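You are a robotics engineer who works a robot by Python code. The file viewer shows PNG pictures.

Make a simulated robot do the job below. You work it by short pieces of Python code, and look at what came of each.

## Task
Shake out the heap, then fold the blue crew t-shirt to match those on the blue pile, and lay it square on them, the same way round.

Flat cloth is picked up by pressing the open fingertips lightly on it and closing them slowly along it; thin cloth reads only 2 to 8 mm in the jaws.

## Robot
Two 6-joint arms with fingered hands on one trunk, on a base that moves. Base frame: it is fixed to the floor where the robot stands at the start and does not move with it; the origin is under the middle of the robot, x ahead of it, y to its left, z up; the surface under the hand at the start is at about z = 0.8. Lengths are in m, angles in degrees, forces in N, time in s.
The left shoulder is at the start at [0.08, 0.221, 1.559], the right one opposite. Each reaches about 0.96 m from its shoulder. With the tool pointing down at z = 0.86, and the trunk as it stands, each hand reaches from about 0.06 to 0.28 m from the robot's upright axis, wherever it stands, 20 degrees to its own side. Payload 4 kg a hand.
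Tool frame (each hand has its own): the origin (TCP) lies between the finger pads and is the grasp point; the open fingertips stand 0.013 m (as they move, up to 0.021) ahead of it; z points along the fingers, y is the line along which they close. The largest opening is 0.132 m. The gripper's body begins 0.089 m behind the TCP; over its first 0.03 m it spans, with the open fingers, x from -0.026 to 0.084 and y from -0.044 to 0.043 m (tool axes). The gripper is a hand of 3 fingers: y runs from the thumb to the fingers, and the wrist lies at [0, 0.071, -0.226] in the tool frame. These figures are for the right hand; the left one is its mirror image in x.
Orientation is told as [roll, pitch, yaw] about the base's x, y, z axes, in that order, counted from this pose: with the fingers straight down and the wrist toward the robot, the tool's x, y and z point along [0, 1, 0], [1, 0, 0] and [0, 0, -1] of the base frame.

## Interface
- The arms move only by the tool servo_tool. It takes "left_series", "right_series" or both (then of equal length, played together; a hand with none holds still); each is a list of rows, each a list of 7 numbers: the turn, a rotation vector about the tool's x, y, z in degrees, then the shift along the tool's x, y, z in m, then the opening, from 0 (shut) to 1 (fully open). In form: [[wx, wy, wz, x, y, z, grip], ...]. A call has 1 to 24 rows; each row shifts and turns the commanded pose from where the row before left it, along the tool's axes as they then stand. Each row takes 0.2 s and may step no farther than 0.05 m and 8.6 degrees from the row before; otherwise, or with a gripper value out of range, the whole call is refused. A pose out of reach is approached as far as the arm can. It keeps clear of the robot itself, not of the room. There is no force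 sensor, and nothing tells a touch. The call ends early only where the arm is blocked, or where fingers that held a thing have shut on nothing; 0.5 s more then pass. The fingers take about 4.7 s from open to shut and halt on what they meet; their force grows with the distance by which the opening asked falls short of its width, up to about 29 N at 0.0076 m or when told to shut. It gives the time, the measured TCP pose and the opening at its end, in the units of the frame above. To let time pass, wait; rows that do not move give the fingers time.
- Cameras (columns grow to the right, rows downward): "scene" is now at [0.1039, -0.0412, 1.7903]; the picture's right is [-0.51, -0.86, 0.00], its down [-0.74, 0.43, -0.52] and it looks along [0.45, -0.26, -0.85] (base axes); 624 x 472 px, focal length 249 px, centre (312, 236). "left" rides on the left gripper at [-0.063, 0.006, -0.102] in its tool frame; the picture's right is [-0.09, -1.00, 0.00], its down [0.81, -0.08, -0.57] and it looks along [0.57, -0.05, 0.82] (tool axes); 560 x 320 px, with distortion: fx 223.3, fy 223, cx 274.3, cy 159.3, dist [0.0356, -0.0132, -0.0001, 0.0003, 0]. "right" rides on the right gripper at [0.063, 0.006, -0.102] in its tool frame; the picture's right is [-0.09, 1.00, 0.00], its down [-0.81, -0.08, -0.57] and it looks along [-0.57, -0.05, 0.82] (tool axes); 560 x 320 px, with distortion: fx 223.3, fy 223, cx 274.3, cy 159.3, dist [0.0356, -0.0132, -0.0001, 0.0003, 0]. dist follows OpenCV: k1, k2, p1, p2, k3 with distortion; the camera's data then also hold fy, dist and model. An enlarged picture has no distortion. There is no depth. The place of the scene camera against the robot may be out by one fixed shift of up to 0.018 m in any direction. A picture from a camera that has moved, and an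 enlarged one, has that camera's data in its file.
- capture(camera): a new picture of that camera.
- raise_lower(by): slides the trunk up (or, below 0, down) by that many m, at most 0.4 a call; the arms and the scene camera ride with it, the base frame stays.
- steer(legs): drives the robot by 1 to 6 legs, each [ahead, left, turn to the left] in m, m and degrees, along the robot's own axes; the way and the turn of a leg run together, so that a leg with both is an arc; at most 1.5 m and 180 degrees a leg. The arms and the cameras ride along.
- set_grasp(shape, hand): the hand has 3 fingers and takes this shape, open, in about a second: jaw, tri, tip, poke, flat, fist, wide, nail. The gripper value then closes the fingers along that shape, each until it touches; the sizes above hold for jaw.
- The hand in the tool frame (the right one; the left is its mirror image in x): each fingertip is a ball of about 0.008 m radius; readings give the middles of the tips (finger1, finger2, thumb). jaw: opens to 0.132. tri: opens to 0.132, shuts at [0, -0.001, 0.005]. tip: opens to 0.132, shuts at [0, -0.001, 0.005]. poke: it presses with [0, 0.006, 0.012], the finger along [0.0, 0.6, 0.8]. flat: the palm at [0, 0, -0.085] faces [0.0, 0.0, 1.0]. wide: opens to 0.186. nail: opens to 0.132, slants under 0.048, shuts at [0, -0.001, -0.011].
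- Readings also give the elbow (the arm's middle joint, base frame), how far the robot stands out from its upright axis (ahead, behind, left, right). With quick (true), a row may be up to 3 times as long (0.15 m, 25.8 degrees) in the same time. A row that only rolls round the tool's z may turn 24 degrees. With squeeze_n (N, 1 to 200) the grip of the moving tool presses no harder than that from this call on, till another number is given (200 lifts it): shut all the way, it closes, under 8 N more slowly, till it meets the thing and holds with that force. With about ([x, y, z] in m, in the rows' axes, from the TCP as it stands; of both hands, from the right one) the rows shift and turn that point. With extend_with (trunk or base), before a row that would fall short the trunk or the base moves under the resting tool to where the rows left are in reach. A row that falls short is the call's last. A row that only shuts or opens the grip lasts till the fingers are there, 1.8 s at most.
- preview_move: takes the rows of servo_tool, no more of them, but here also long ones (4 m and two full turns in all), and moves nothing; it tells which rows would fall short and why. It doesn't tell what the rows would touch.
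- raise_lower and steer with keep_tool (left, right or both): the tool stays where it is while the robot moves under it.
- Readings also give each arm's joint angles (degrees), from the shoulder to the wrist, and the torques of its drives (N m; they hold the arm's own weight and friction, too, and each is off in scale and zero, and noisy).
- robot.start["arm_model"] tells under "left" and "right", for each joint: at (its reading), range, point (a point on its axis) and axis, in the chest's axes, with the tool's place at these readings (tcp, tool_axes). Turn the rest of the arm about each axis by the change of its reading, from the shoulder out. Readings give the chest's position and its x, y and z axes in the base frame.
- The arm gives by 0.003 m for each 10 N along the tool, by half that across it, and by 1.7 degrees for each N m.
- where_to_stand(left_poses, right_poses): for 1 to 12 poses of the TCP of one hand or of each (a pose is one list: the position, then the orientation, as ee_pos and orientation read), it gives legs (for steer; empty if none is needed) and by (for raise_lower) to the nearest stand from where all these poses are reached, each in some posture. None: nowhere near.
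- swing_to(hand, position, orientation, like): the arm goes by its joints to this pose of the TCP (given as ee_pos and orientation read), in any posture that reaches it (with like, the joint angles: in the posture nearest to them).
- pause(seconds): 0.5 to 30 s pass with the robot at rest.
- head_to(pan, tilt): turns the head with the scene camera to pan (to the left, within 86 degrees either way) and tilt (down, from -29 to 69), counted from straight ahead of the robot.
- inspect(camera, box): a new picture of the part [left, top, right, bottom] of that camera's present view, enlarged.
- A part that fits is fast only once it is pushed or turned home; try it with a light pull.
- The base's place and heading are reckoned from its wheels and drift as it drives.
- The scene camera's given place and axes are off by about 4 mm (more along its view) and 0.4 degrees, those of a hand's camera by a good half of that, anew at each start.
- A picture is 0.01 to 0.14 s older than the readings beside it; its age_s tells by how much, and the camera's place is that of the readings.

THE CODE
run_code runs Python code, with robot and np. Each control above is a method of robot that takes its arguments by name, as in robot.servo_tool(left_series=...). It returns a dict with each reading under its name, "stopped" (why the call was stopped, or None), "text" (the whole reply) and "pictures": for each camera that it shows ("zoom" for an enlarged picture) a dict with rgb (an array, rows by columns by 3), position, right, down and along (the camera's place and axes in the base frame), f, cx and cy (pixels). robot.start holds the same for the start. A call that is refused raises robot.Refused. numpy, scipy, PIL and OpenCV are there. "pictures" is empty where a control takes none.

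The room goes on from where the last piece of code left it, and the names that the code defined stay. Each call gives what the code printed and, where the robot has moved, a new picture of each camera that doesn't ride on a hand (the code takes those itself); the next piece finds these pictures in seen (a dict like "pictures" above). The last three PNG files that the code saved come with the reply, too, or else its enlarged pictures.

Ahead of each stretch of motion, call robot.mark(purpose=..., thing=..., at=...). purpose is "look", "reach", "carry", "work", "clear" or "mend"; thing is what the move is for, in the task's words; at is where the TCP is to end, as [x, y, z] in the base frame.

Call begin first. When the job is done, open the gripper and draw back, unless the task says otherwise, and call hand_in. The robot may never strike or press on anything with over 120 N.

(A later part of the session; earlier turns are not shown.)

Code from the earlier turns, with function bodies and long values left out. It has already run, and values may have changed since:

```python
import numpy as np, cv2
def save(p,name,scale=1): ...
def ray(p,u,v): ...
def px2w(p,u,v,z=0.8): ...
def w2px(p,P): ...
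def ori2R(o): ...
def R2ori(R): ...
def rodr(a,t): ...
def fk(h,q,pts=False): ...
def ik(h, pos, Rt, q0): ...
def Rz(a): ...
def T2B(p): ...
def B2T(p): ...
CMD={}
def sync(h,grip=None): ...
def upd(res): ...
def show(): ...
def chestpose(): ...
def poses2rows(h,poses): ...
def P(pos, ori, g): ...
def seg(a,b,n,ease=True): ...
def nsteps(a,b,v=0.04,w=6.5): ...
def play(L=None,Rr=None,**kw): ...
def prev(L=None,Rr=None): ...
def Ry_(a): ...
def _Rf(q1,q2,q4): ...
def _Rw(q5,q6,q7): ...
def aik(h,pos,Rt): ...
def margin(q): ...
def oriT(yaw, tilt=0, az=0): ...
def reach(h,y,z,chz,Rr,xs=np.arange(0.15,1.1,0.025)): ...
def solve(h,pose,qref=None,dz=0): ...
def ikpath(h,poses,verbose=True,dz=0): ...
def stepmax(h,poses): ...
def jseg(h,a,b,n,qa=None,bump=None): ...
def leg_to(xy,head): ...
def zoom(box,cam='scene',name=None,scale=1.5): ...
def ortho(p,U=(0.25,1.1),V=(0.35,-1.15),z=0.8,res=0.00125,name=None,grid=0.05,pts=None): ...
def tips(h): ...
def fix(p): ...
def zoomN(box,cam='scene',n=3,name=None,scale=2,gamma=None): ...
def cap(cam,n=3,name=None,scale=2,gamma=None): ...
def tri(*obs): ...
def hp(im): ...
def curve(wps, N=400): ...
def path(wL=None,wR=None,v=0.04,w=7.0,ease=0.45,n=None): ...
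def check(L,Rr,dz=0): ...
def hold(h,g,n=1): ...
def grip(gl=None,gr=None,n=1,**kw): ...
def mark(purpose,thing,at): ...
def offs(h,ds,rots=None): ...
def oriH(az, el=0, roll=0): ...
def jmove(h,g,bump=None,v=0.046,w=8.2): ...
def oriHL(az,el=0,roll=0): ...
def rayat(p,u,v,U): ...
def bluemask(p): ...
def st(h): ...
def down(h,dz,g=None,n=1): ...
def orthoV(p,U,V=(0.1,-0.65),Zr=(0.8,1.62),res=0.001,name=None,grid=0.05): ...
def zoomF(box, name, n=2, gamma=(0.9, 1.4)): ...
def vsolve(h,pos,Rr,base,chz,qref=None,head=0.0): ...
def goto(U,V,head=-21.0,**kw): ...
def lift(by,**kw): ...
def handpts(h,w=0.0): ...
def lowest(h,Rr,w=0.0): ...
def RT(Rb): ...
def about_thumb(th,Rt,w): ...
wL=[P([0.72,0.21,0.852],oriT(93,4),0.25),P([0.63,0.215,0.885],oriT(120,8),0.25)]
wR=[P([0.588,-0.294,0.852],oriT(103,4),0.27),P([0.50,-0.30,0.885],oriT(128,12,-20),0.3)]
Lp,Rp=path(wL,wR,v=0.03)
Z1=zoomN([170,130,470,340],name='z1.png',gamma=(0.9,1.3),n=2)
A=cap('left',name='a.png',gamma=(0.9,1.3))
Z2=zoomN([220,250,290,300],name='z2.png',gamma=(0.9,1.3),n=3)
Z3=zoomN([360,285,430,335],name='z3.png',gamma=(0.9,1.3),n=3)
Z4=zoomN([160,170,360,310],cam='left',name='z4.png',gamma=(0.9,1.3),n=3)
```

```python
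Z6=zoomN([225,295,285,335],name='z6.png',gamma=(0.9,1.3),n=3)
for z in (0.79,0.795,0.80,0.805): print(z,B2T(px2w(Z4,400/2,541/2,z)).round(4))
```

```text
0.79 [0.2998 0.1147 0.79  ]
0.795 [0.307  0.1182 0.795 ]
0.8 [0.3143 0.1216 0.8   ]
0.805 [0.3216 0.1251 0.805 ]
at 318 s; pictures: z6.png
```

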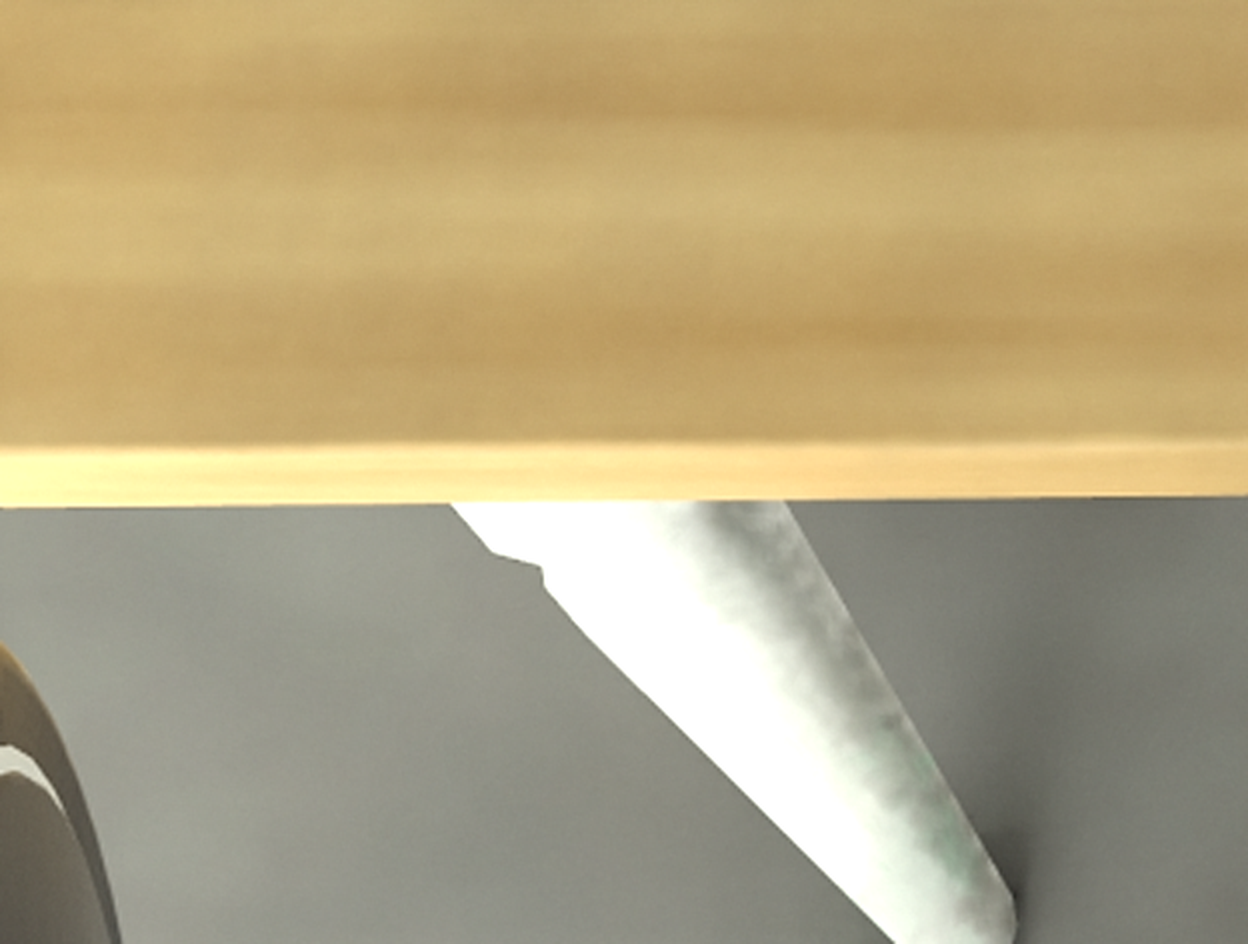

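```python
for z in (0.79,0.795,0.802): print(z,B2T(px2w(Z6,624/2,443/2,z)).round(4))
sync('left'); sync('right')
RRs=oriT(165,30,-15); RLs=oriT(155,0)
wL=[P([0.48,0.21,0.872],oriT(142,4),0.27),P([0.428,0.203,0.845],RLs,0.27)]
wR=[P([0.33,-0.30,0.875],oriT(150,22,-20),0.36),P([0.285,-0.297,0.845],RRs,0.36)]
Lp,Rp=path(wL,wR,v=0.03); check(Lp,Rp)
print(vsolve('right',[0.302,-0.30,0.815],RRs,(0,-0.047),1.361,qref=[-10,-40,0,130,-50,-30,-120]))
```

```text
0.79 [0.3063 0.1451 0.79  ]
0.795 [0.305 0.144 0.795]
0.802 [0.3032 0.1424 0.802 ]
left margins [24, 25, 27, 30, 28, 26, 25, 24] maxjump 5.2 end q [ 11. -12.   0. 123.  23. -77. 145.]
  n 8 step (np.float64(6.0), np.float64(0.022))
right margins [16, 13, 10, 9, 8, 10, 12, 11] maxjump 9.6 end q [-21. -55.   0. 133. -74. -35. -96.]
  n 8 step (np.float64(6.4), np.float64(0.027))
([-12, -51, 0, 127, -74, -26, -98], 14)
at 318 s; pictures: none, as the robot has not moved
```

```python
RLs=oriT(165,0)
wL=[P([0.48,0.21,0.872],oriT(146,4),0.25),P([0.427,0.201,0.845],RLs,0.24)]
wR=[P([0.335,-0.30,0.872],oriT(150,22,-20),0.36),P([0.290,-0.299,0.842],RRs,0.36)]
Lp,Rp=path(wL,wR,v=0.03); check(Lp,Rp); play(Lp,Rp); show()
Z4=zoomN([170,60,400,240],cam='left',name='z4.png',gamma=(0.9,1.3),n=2)
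Z5=zoomN([160,40,400,240],cam='right',name='z5.png',gamma=(0.9,1.3),n=2)
Z1=zoomN([170,130,470,340],name='z1.png',gamma=(0.9,1.3),n=2)
```

```text
left margins [24, 26, 28, 31, 28, 26, 24, 18, 15] maxjump 6.1 end q [  9. -14.   0. 124.  16. -73. 157.]
  n 9 step (np.float64(6.1), np.float64(0.019))
right margins [16, 13, 11, 10, 9, 10, 12, 13, 12] maxjump 7.9 end q [-16. -54.   0. 132. -72. -31. -99.]
  n 9 step (np.float64(5.5), np.float64(0.023))
left T [0.4265 0.2008 0.8453] [0.000e+00 1.000e-01 1.649e+02] w 0.032 err [-0.6 -0.   0.3] q [9.2, -14.1, 0.0, 124.3, 16.2, -73.3, 156.1]
right T [ 0.2899 -0.299   0.8424] [  0.   29.9 165. ] w 0.047 err [-0.1  0.1  0.4] q [-19.8, -54.8, 0.0, 132.2, -72.8, -34.4, -97.1]
t 320.9 stopped None base [-0.0172, -0.0447, -20.9] chest [-0.0142, -0.0452, 1.3613]
at 321 s; pictures: scene, z4.png, z5.png, z1.png
```

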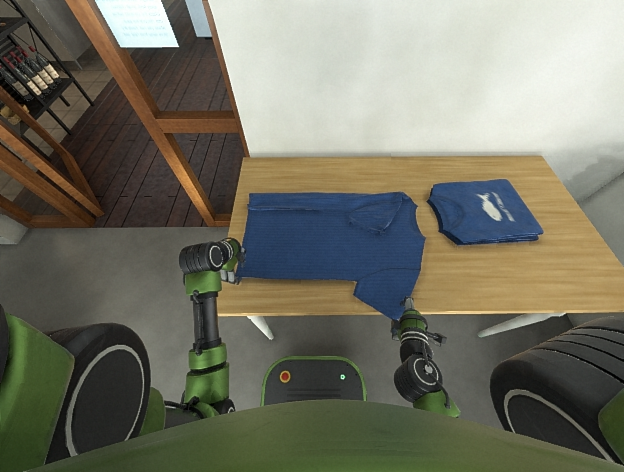

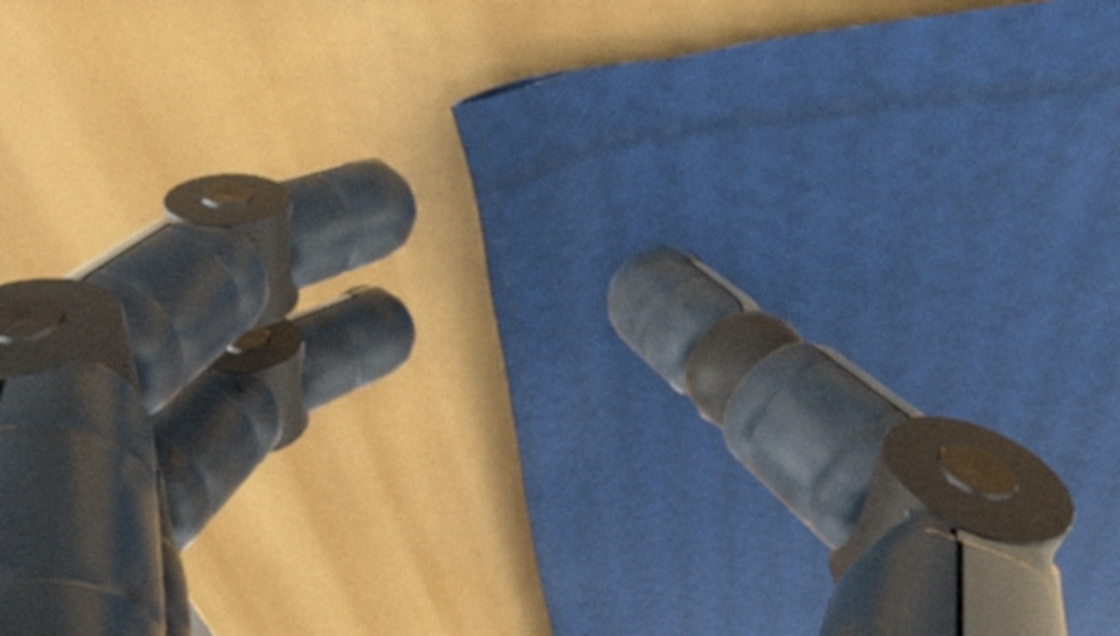

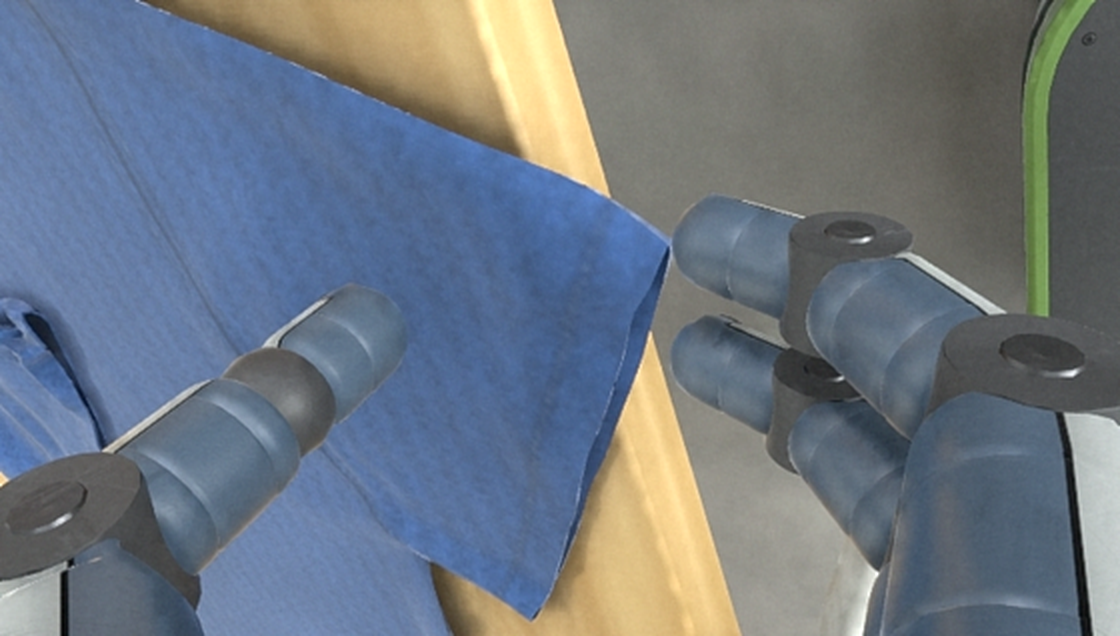

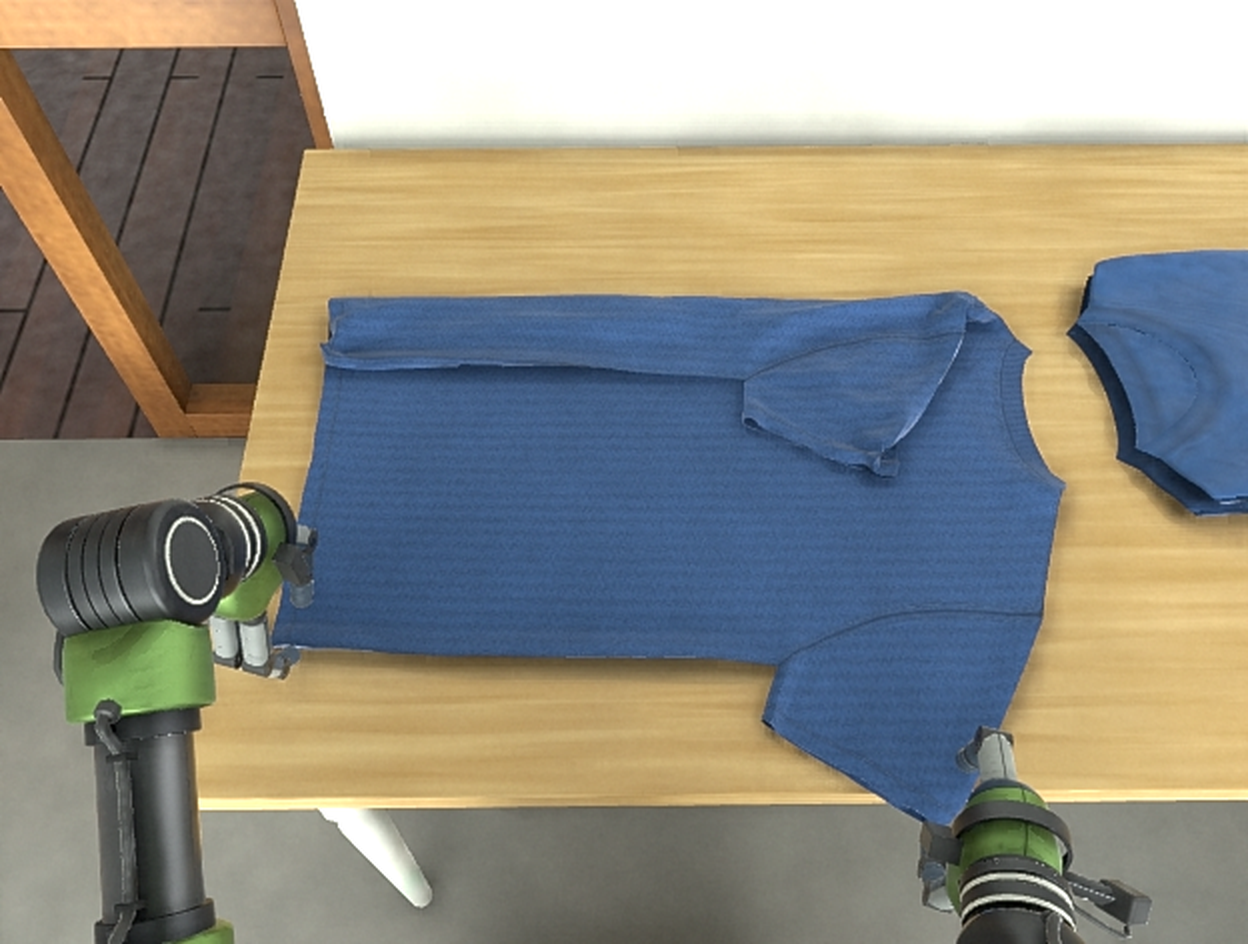

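```python
print('corner',tri((Z2,258/2,517/2),(Z4,453/2,106/2)))
print('T',tri((Z3,645/2,678/2),(Z5,669/2,245/2)))
print('under',tri((Z1,763/2,720/2),(Z5,536/2,617/2)))
for z in (0.797,0.802): print('edge',[B2T(px2w(Z5,u/2,v/2,z)).round(4) for u,v in ((490,50),(525,150),(620,440),(660,560))])
print([B2T(t).round(4) for t in tips('right')]); print([B2T(t).round(4) for t in tips('left')])
```

```text
corner (array([0.4184, 0.223 , 0.8141]), [0.0002, 0.0002])
T (array([ 0.2828, -0.2971,  0.8014]), [0.0021, 0.0021])
under (array([ 0.3641, -0.1717,  0.8057]), [0.0012, 0.0012])
edge [array([ 0.3152, -0.3423,  0.797 ]), array([ 0.3148, -0.3214,  0.797 ]), array([ 0.315 , -0.2434,  0.797 ]), array([ 0.315 , -0.2001,  0.797 ])]
edge [array([ 0.3116, -0.3424,  0.802 ]), array([ 0.3111, -0.3223,  0.802 ]), array([ 0.3114, -0.2473,  0.802 ]), array([ 0.3113, -0.2057,  0.802 ])]
[array([ 0.2624, -0.3038,  0.8221]), array([ 0.2694, -0.2813,  0.8224]), array([ 0.3196, -0.3067,  0.8553])]
[array([0.4056, 0.2177, 0.8404]), array([0.4   , 0.1958, 0.8404]), array([0.4503, 0.1947, 0.8412])]
at 321 s; pictures: none, as the robot has not moved
```

```python
robot.servo_tool.__doc__
RLs=oriT(165,4,-15)
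wL=[P([0.426,0.203,0.8185],RLs,0.24)]
wR=[P([0.289,-0.289,0.8035],RRs,0.36)]
Lp,Rp=path(wL,wR,v=0.012); check(Lp,Rp); play(Lp,Rp)
print([B2T(t).round(4) for t in tips('right')]); print([B2T(t).round(4) for t in tips('left')])
Z4=zoomN([170,60,400,240],cam='left',name='z4.png',gamma=(0.9,1.3),n=2)
Z5=zoomN([160,40,400,240],cam='right',name='z5.png',gamma=(0.9,1.3),n=2); show()
```

```text
left margins [16, 17, 18, 19, 20] maxjump 2.5 end q [ 11. -17.   0. 121.  20. -64. 152.]
  n 5 step (np.float64(1.1), np.float64(0.007))
right margins [12, 13, 14, 14, 15] maxjump 3.4 end q [-28. -51.   0. 125. -79. -41. -87.]
  n 5 step (np.float64(0.0), np.float64(0.011))
[array([ 0.2611, -0.2943,  0.7835]), array([ 0.2682, -0.2718,  0.7838]), array([ 0.3182, -0.2973,  0.8168])]
[array([0.4047, 0.2189, 0.8123]), array([0.3992, 0.197 , 0.8124]), array([0.4494, 0.196 , 0.8165])]
left T [0.4253 0.2021 0.8189] [1.00e-01 3.90e+00 1.65e+02] w 0.032 err [-1.  -0.6  0.4] q [10.9, -17.3, 0.0, 121.5, 19.8, -64.8, 151.9]
right T [ 0.2886 -0.2895  0.8039] [  0.   30.  164.9] w 0.047 err [-0.5 -0.3  0.4] q [-32.3, -52.0, 0.0, 125.0, -78.4, -45.0, -85.7]
t 322.4 stopped None base [-0.0172, -0.0447, -20.9] chest [-0.0143, -0.0453, 1.3613]
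at 322 s; pictures: scene, z4.png, z5.png
```

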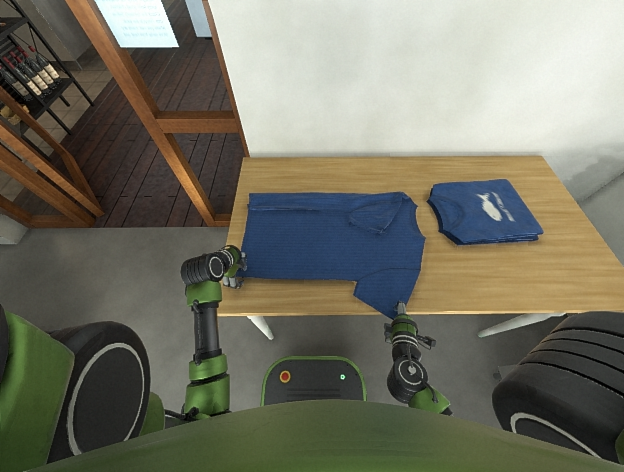

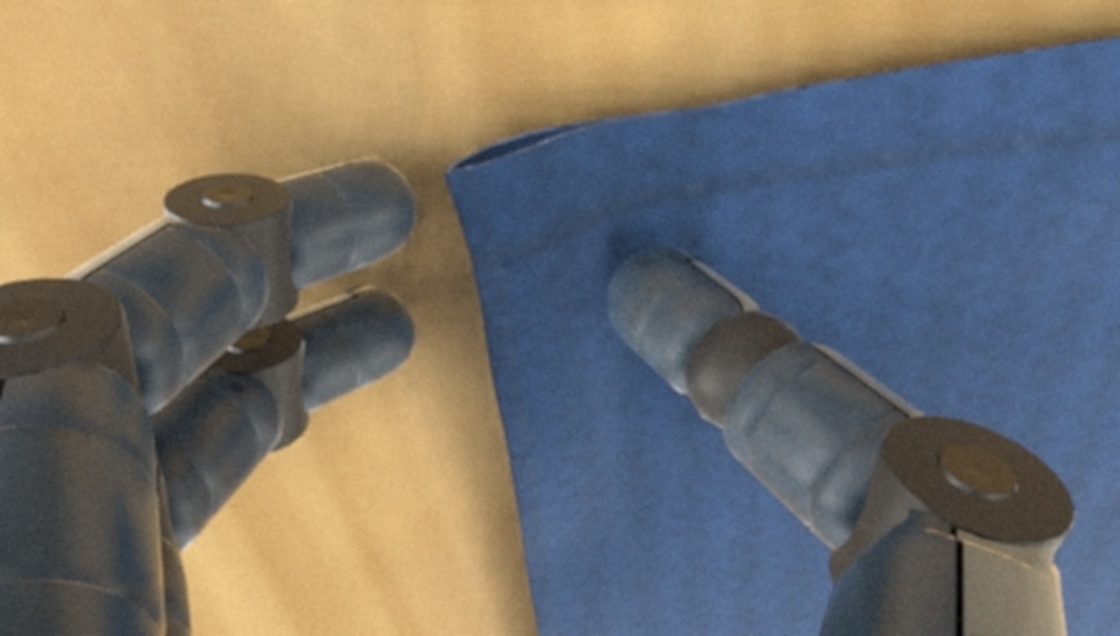

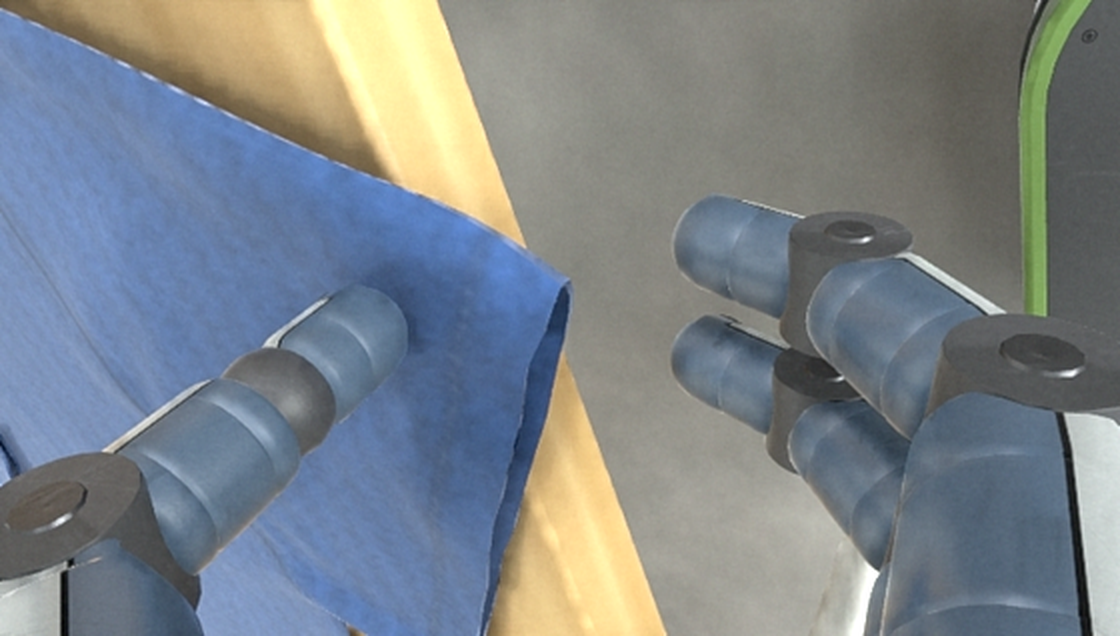

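```python
wL=[P([0.431,0.202,0.8185],RLs,0.0)]
wR=[P([0.304,-0.294,0.8160],RRs,0.0)]
Lp,Rp=path(wL,wR,n=10); check(Lp,Rp); play(Lp,Rp,squeeze_n=8); grip(0,0,1)
for h in ('left','right'):
    p,Rr,g=CMD[h]; print(h,((tips(h)-p)@Rr).round(4).tolist())
Z4=zoomN([170,60,400,240],cam='left',name='z4.png',gamma=(0.9,1.3),n=2)
Z5=zoomN([160,40,400,240],cam='right',name='z5.png',gamma=(0.9,1.3),n=2); show()
```

```text
left margins [20, 20, 20, 20, 20, 20, 20, 20, 19, 19] maxjump 0.8 end q [ 10. -16.   0. 120.  19. -64. 153.]
  n 10 step (np.float64(0.0), np.float64(0.001))
right margins [15, 15, 15, 15, 15, 15, 15, 16, 16, 16] maxjump 5.3 end q [-17. -50.   0. 127. -74. -31. -97.]
  n 10 step (np.float64(0.0), np.float64(0.002))
left [[-0.0111, 0.0082, 0.0041], [0.0128, 0.0083, 0.0042], [0.0013, -0.0051, 0.0023]]
right [[0.012, 0.0057, 0.0064], [-0.0119, 0.0069, 0.0054], [0.0007, -0.0042, 0.0038]]
left T [0.4299 0.2012 0.8188] [1.000e-01 3.900e+00 1.649e+02] w 0.0032 err [-1.3 -0.3  0.3] q [10.5, -16.6, 0.0, 120.9, 19.5, -64.7, 152.3]
right T [ 0.3026 -0.2936  0.8162] [  0.   29.8 165.1] w 0.0 err [-1.1  0.9  0.2] q [-20.0, -51.0, 0.0, 127.1, -74.5, -34.1, -94.9]
t 326.0 stopped None base [-0.0173, -0.0447, -20.9] chest [-0.0147, -0.0448, 1.3613]
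at 327 s; pictures: scene, z4.png, z5.png
```

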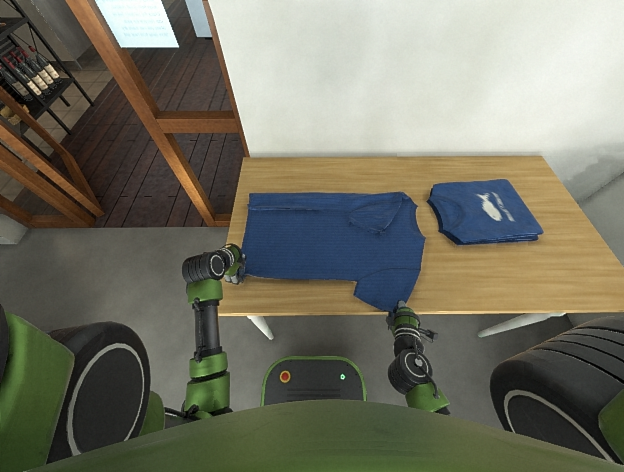

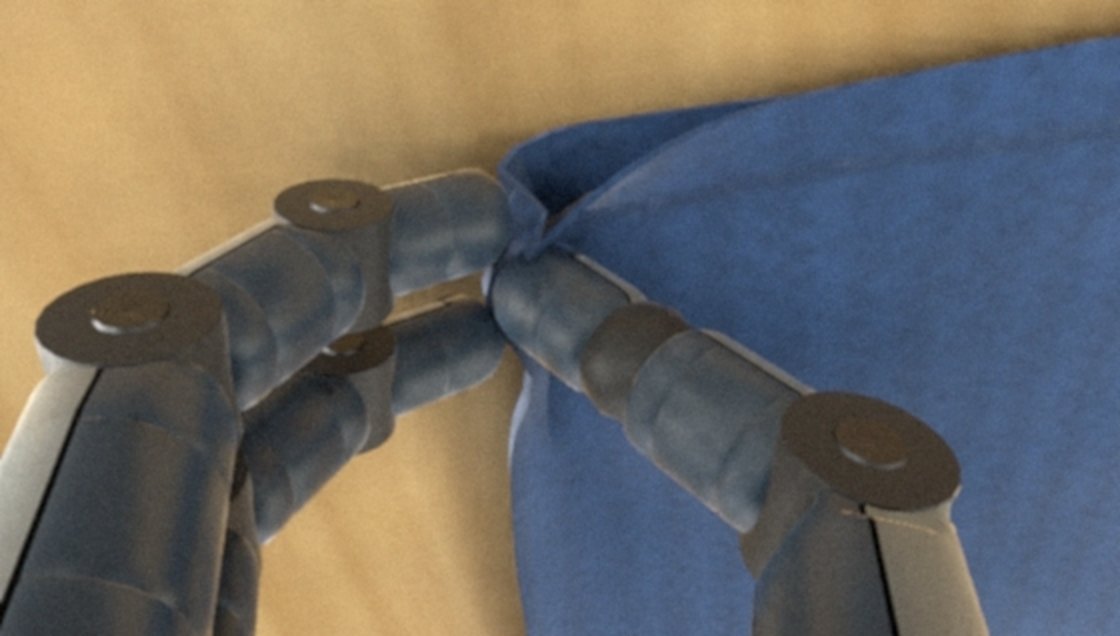

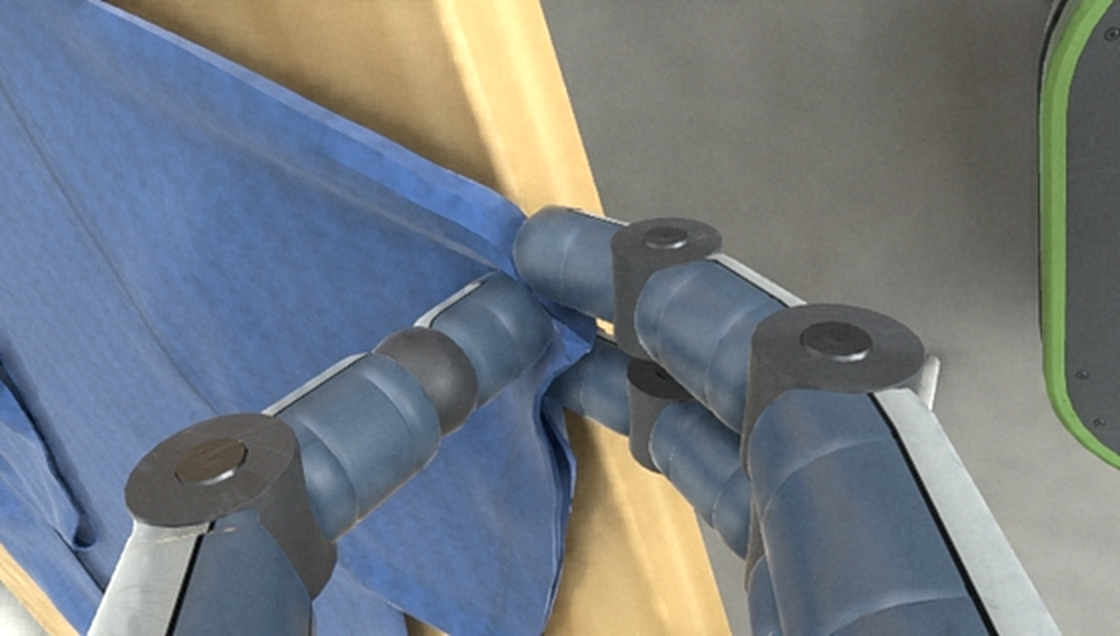

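```python
sync('left'); sync('right')
def arc(phi,r,V): 
    a=np.radians(phi); return [0.519-r*np.cos(a),V,0.805+r*np.sin(a)]
wL=[P(arc(30,0.094,0.202),oriT(162,10,-15),0),P(arc(60,0.094,0.202),oriT(160,8,-15),0),P(arc(90,0.093,0.202),oriT(158,0),0),P(arc(118,0.086,0.202),oriT(156,-14,-15),0),P(arc(140,0.077,0.202),oriT(155,-26,-15),0)]
wR=[P(arc(28,0.220,-0.294),oriT(156,28,-20),0),P(arc(60,0.221,-0.294),oriT(150,20,-25),0),P(arc(90,0.220,-0.294),oriT(148,6,-25),0),P(arc(122,0.211,-0.294),oriT(147,-4,-25),0),P(arc(155,0.199,-0.294),oriT(147,-10,-25),0)]
Lp,Rp=path(wL,wR,v=0.03); check(Lp,Rp)
print([B2T(w_[0]).round(3) for w_ in wL]); print([B2T(w_[0]).round(3) for w_ in wR])
```

```text
left margins [20, 21, 23, 22, 21, 21, 22, 22, 20, 19, 19, 18, 18, 17, 17, 17, 17, 17, 17, 17, 17] maxjump 5.0 end q [  3.  26.   0.  78.  10. -93. 155.]
  n 21 step (np.float64(3.5), np.float64(0.013))
right margins [15, 13, 9, 4, 1, -2, -2, -1, 2, 6, 11, 14, 15, 16, 17, 18, 19, 21, 22, 23, 24] maxjump 10.6 end q [   1.   37.    0.   65.  -17.  -77. -148.]
  n 21 step (np.float64(3.6), np.float64(0.029))
[array([0.438, 0.202, 0.852]), array([0.472, 0.202, 0.886]), array([0.519, 0.202, 0.898]), array([0.559, 0.202, 0.881]), array([0.578, 0.202, 0.854])]
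[array([ 0.325, -0.294,  0.908]), array([ 0.408, -0.294,  0.996]), array([ 0.519, -0.294,  1.025]), array([ 0.631, -0.294,  0.984]), array([ 0.699, -0.294,  0.889])]
at 327 s; pictures: none, as the robot has not moved
```

```python
for t1,t2,r1,r2 in ((20,8,0.205,0.205),(28,20,0.2,0.2),(15,0,0.2,0.205),(35,30,0.2,0.2)):
    wR=[P(arc(28,r1,-0.294),oriT(156,t1,-20),0),P(arc(60,r2,-0.294),oriT(148,t2,-25),0),P(arc(90,0.220,-0.294),oriT(146,t2/3,-25),0),P(arc(122,0.211,-0.294),oriT(147,-4,-25),0),P(arc(155,0.199,-0.294),oriT(147,-10,-25),0)]
    Lp,Rp=path(wL,wR,v=0.03); print(t1,t2,r1,r2); check(None,Rp)
```

```text
20 8 0.205 0.205
right margins [16, 13, 8, 4, 2, 1, 2, 4, 7, 11, 13, 13, 14, 16, 17, 18, 20, 21, 22, 23, 24] maxjump 11.7 end q [   1.   37.    0.   65.  -17.  -77. -148.]
  n 21 step (np.float64(4.2), np.float64(0.029))
28 20 0.2 0.2
right margins [16, 14, 10, 6, 3, 2, 2, 4, 6, 11, 16, 16, 17, 17, 18, 19, 21, 22, 23, 24] maxjump 9.1 end q [   1.   37.    0.   65.  -17.  -77. -148.]
  n 20 step (np.float64(3.7), np.float64(0.03))
15 0 0.2 0.205
right margins [16, 12, 7, 4, 2, 2, 4, 7, 10, 10, 9, 10, 12, 15, 17, 18, 20, 21, 22, 23, 24] maxjump 15.6 end q [   1.   37.    0.   65.  -17.  -77. -148.]
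  n 21 step (np.float64(5.4), np.float64(0.028))
35 30 0.2 0.2
right margins [16, 15, 12, 9, 6, 4, 3, 3, 5, 9, 15, 17, 17, 18, 18, 19, 21, 22, 23, 24] maxjump 9.9 end q [   1.   37.    0.   65.  -17.  -77. -148.]
  n 20 step (np.float64(5.5), np.float64(0.03))
at 327 s; pictures: none, as the robot has not moved
```

```python
wR=[P(arc(28,0.2,-0.294),oriT(156,32,-20),0),P(arc(60,0.198,-0.294),oriT(148,26,-25),0),P(arc(90,0.220,-0.294),oriT(146,9,-25),0),P(arc(122,0.211,-0.294),oriT(147,-4,-25),0),P(arc(155,0.199,-0.294),oriT(147,-10,-25),0)]
wL=[P(arc(30,0.090,0.202),oriT(162,10,-15),0),P(arc(60,0.090,0.202),oriT(160,8,-15),0),P(arc(90,0.093,0.202),oriT(158,0),0),P(arc(118,0.086,0.202),oriT(156,-14,-15),0),P(arc(140,0.077,0.202),oriT(155,-26,-15),0)]
Lp,Rp=path(wL,wR,v=0.027); check(Lp,Rp)
mark('work','near side fold of the t-shirt',[0.712,-0.294,0.835])
play(Lp,Rp); show()
Z1=zoomN([170,130,470,340],name='z1.png',gamma=(0.9,1.3),n=2); ortho(Z1,(0.25,0.9),(0.3,-0.6),0.810,0.00075,name='o.png')
B=cap('right',name='b.png',gamma=(0.9,1.3))
```

```text
left margins [20, 21, 23, 23, 22, 22, 22, 22, 21, 20, 19, 19, 18, 18, 17, 17, 17, 17, 17, 17, 17, 17, 17] maxjump 4.5 end q [  3.  26.   0.  78.  10. -93. 155.]
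  n 23 step (np.float64(3.2), np.float64(0.011))
right margins [16, 15, 12, 9, 6, 4, 3, 3, 3, 5, 8, 12, 17, 17, 17, 17, 18, 19, 20, 21, 22, 23, 24] maxjump 7.9 end q [   1.   37.    0.   65.  -17.  -77. -148.]
  n 23 step (np.float64(4.2), np.float64(0.026))
left T [0.5787 0.2029 0.8541] [  4.7 -25.5 154.1] w 0.0034 err [ 1.   0.5 -0.4] q [3.1, 24.8, 0.0, 80.4, 10.2, -93.8, 155.0]
right T [ 0.7004 -0.2943  0.8909] [  1.2  -9.6 146.7] w 0.0 err [ 0.9 -0.6  1.8] q [0.7, 35.5, 0.0, 69.1, -17.0, -79.1, -148.3]
t 332.8 stopped None base [-0.0172, -0.0447, -20.9] chest [-0.0101, -0.0464, 1.3613]
at 334 s; pictures: scene, z1.png, o.png, b.png
```

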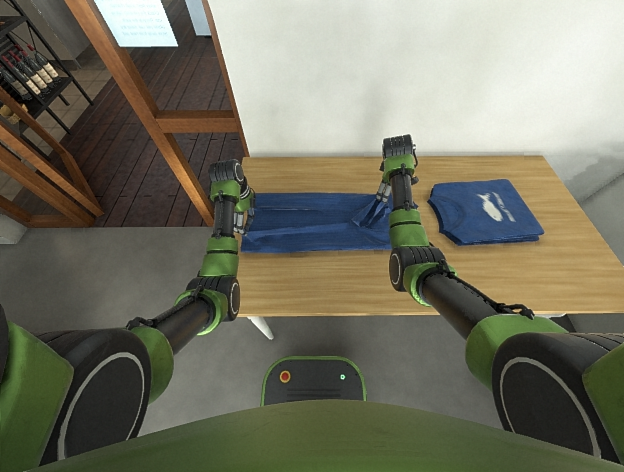

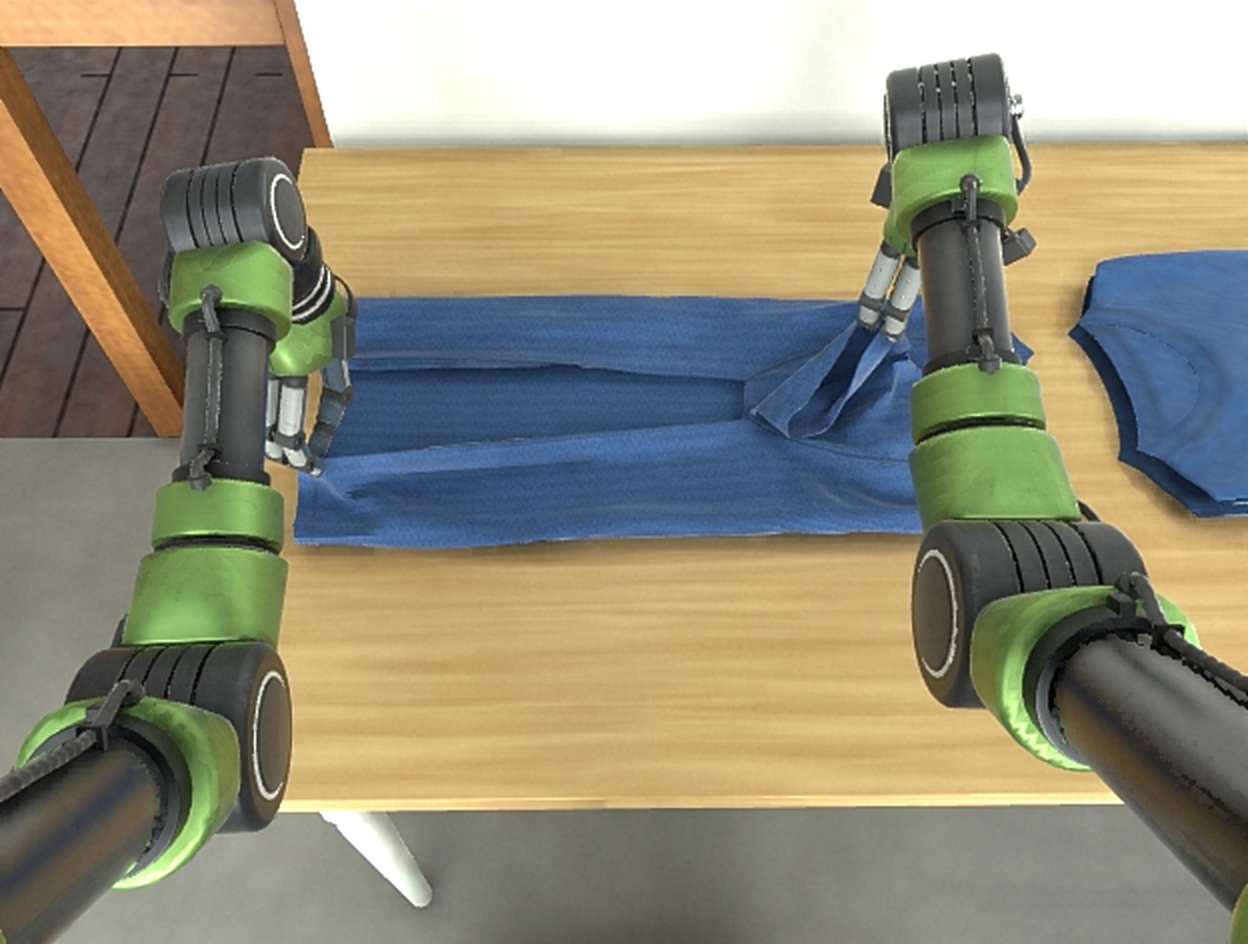

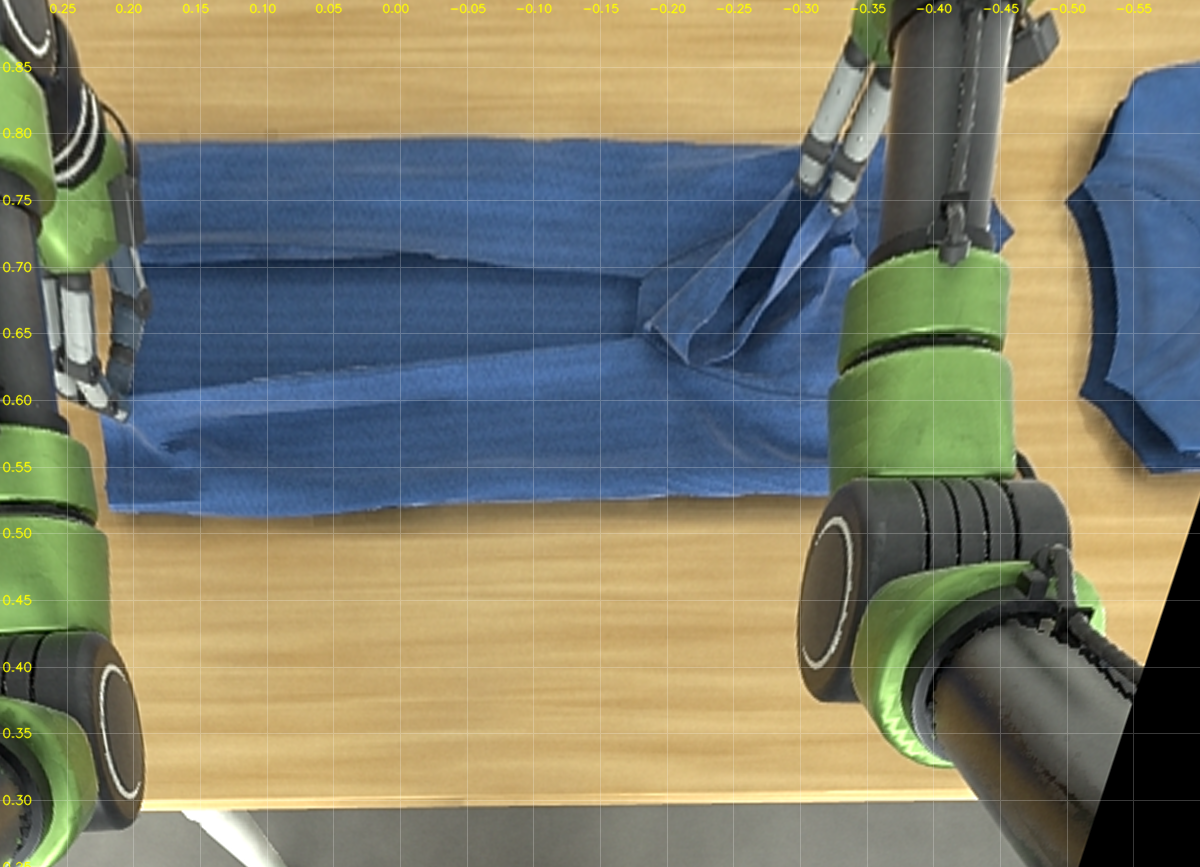

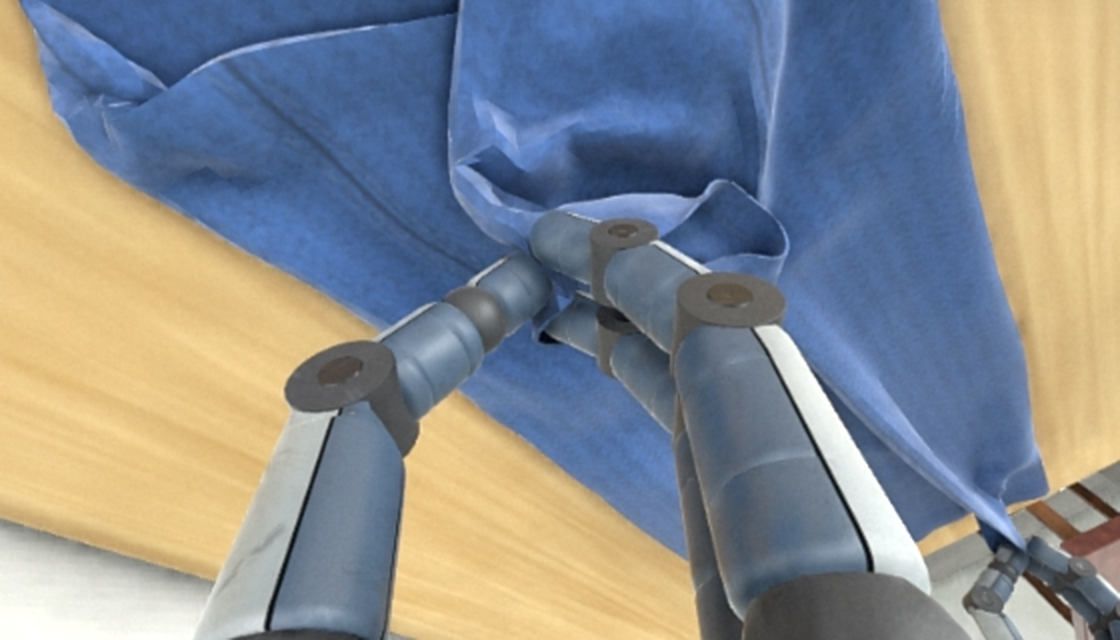

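```python
wL=[P([0.584,0.204,0.845],oriT(158,-30,-12),0),P([0.587,0.205,0.834],oriT(160,-32,-10),0)]
wR=[P([0.722,-0.296,0.866],oriT(156,-12,-18),0),P([0.735,-0.297,0.840],oriT(165,-12,-12),0)]
Lp,Rp=path(wL,wR,v=0.014); check(Lp,Rp); play(Lp,Rp); show()
Z1=zoomN([170,130,470,340],name='z1.png',gamma=(0.9,1.3),n=2); ortho(Z1,(0.25,0.9),(0.3,-0.6),0.810,0.00075,name='o.png')
B=cap('right',name='b.png',gamma=(0.9,1.3))
A=cap('left',name='a.png',gamma=(0.9,1.3))
```

```text
left margins [17, 16, 15, 14, 13, 13] maxjump 3.3 end q [  3.  31.   0.  66.   8. -91. 159.]
  n 6 step (np.float64(2.1), np.float64(0.005))
right margins [22, 20, 16, 12, 9, 7] maxjump 5.7 end q [   2.   45.    0.   44.   -8.  -61. -165.]
  n 6 step (np.float64(4.2), np.float64(0.014))
left T [0.5879 0.2055 0.8344] [  6.1 -31.1 158.5] w 0.0032 err [1.  0.2 0.4] q [3.2, 29.8, 0.0, 68.3, 8.0, -91.6, 159.3]
right T [ 0.7366 -0.298   0.8416] [  0.5 -11.7 164.8] w 0.0 err [ 1.2 -1.5  1.6] q [2.2, 43.4, 0.0, 47.1, -7.4, -62.8, -165.3]
t 338.2 stopped None base [-0.0172, -0.0447, -20.9] chest [-0.0097, -0.0466, 1.3613]
at 341 s; pictures: scene, o.png, b.png, a.png
```

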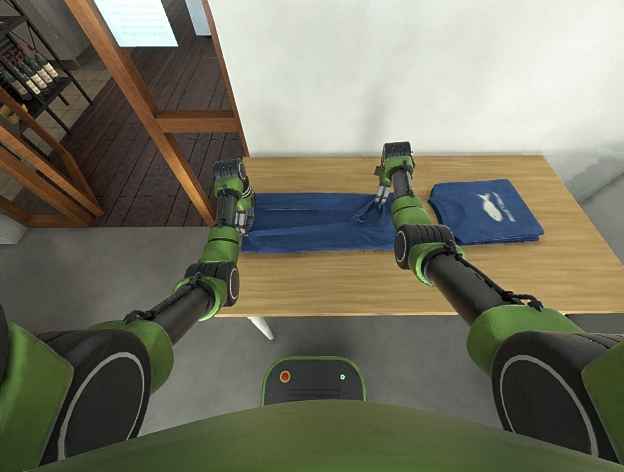

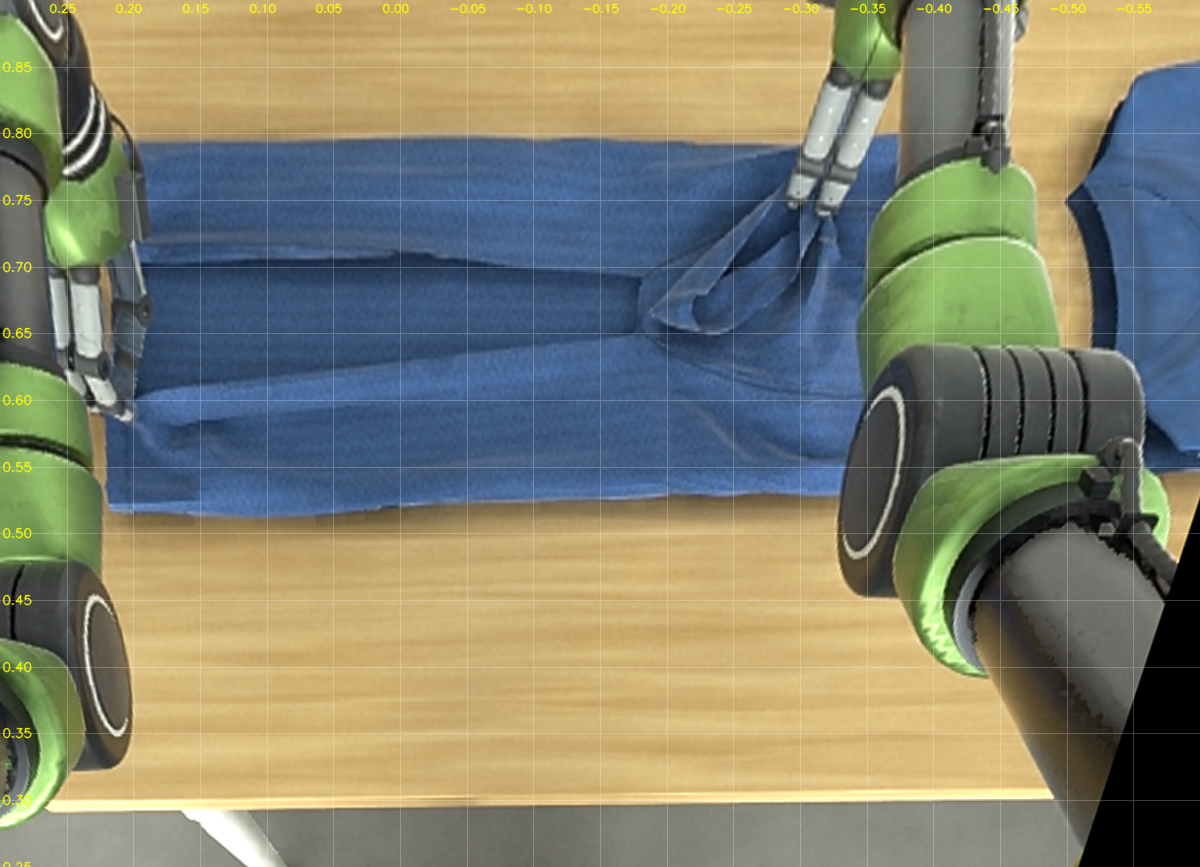

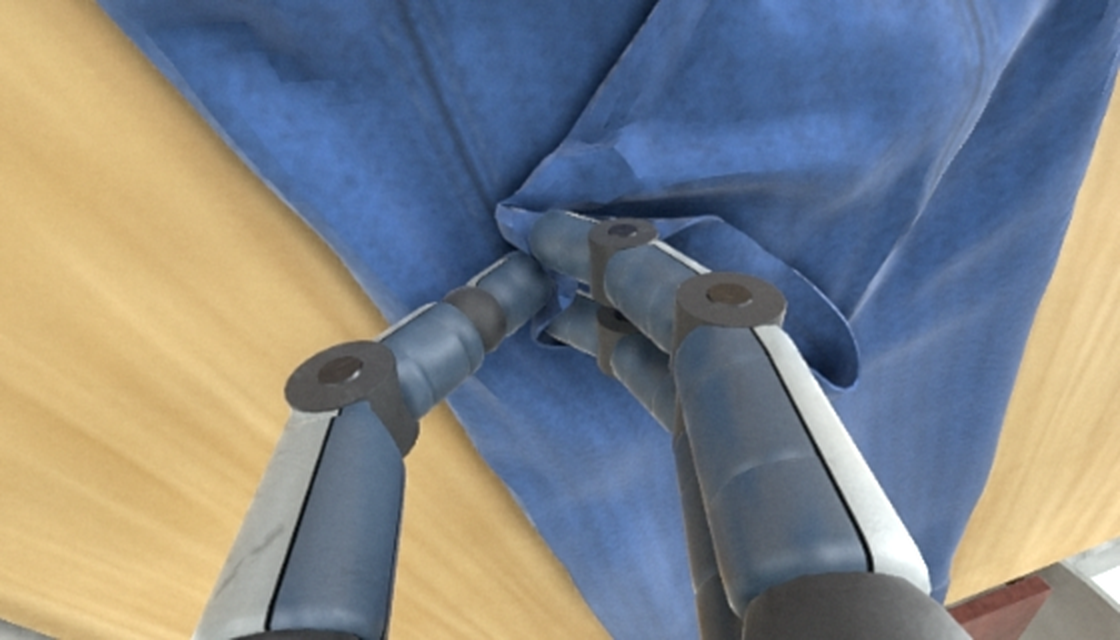

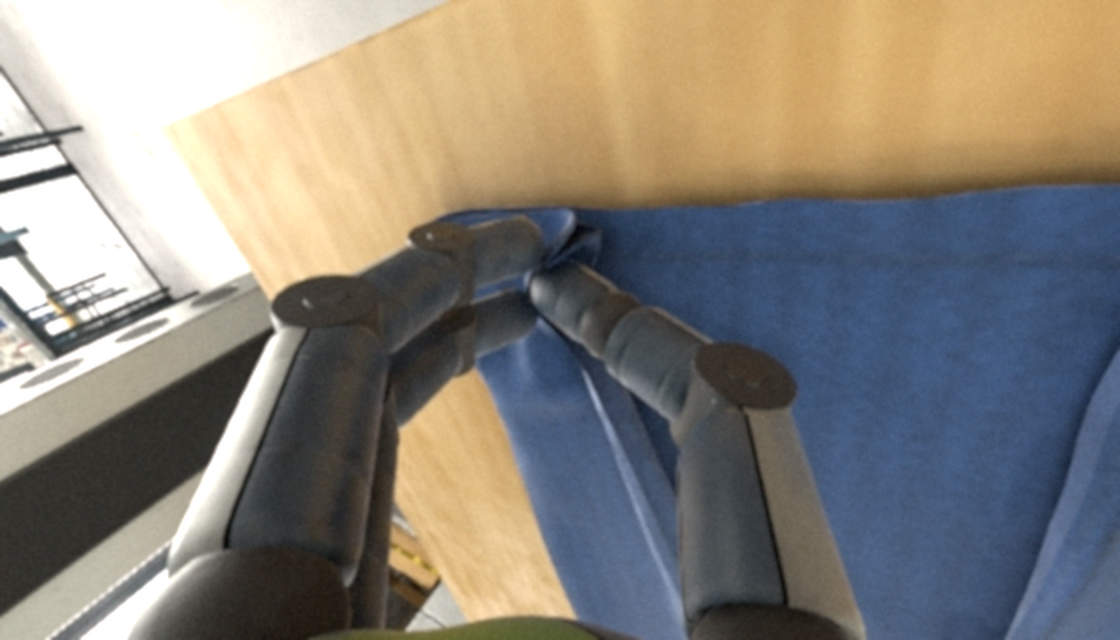

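```python
Z3=zoomN([335,190,415,260],name='z3.png',gamma=(0.9,1.3),n=3)
Z5=zoomN([220,0,480,220],cam='right',name='z5.png',gamma=(0.9,1.3),n=3)
```

```text
at 343 s; pictures: z3.png, z5.png
```

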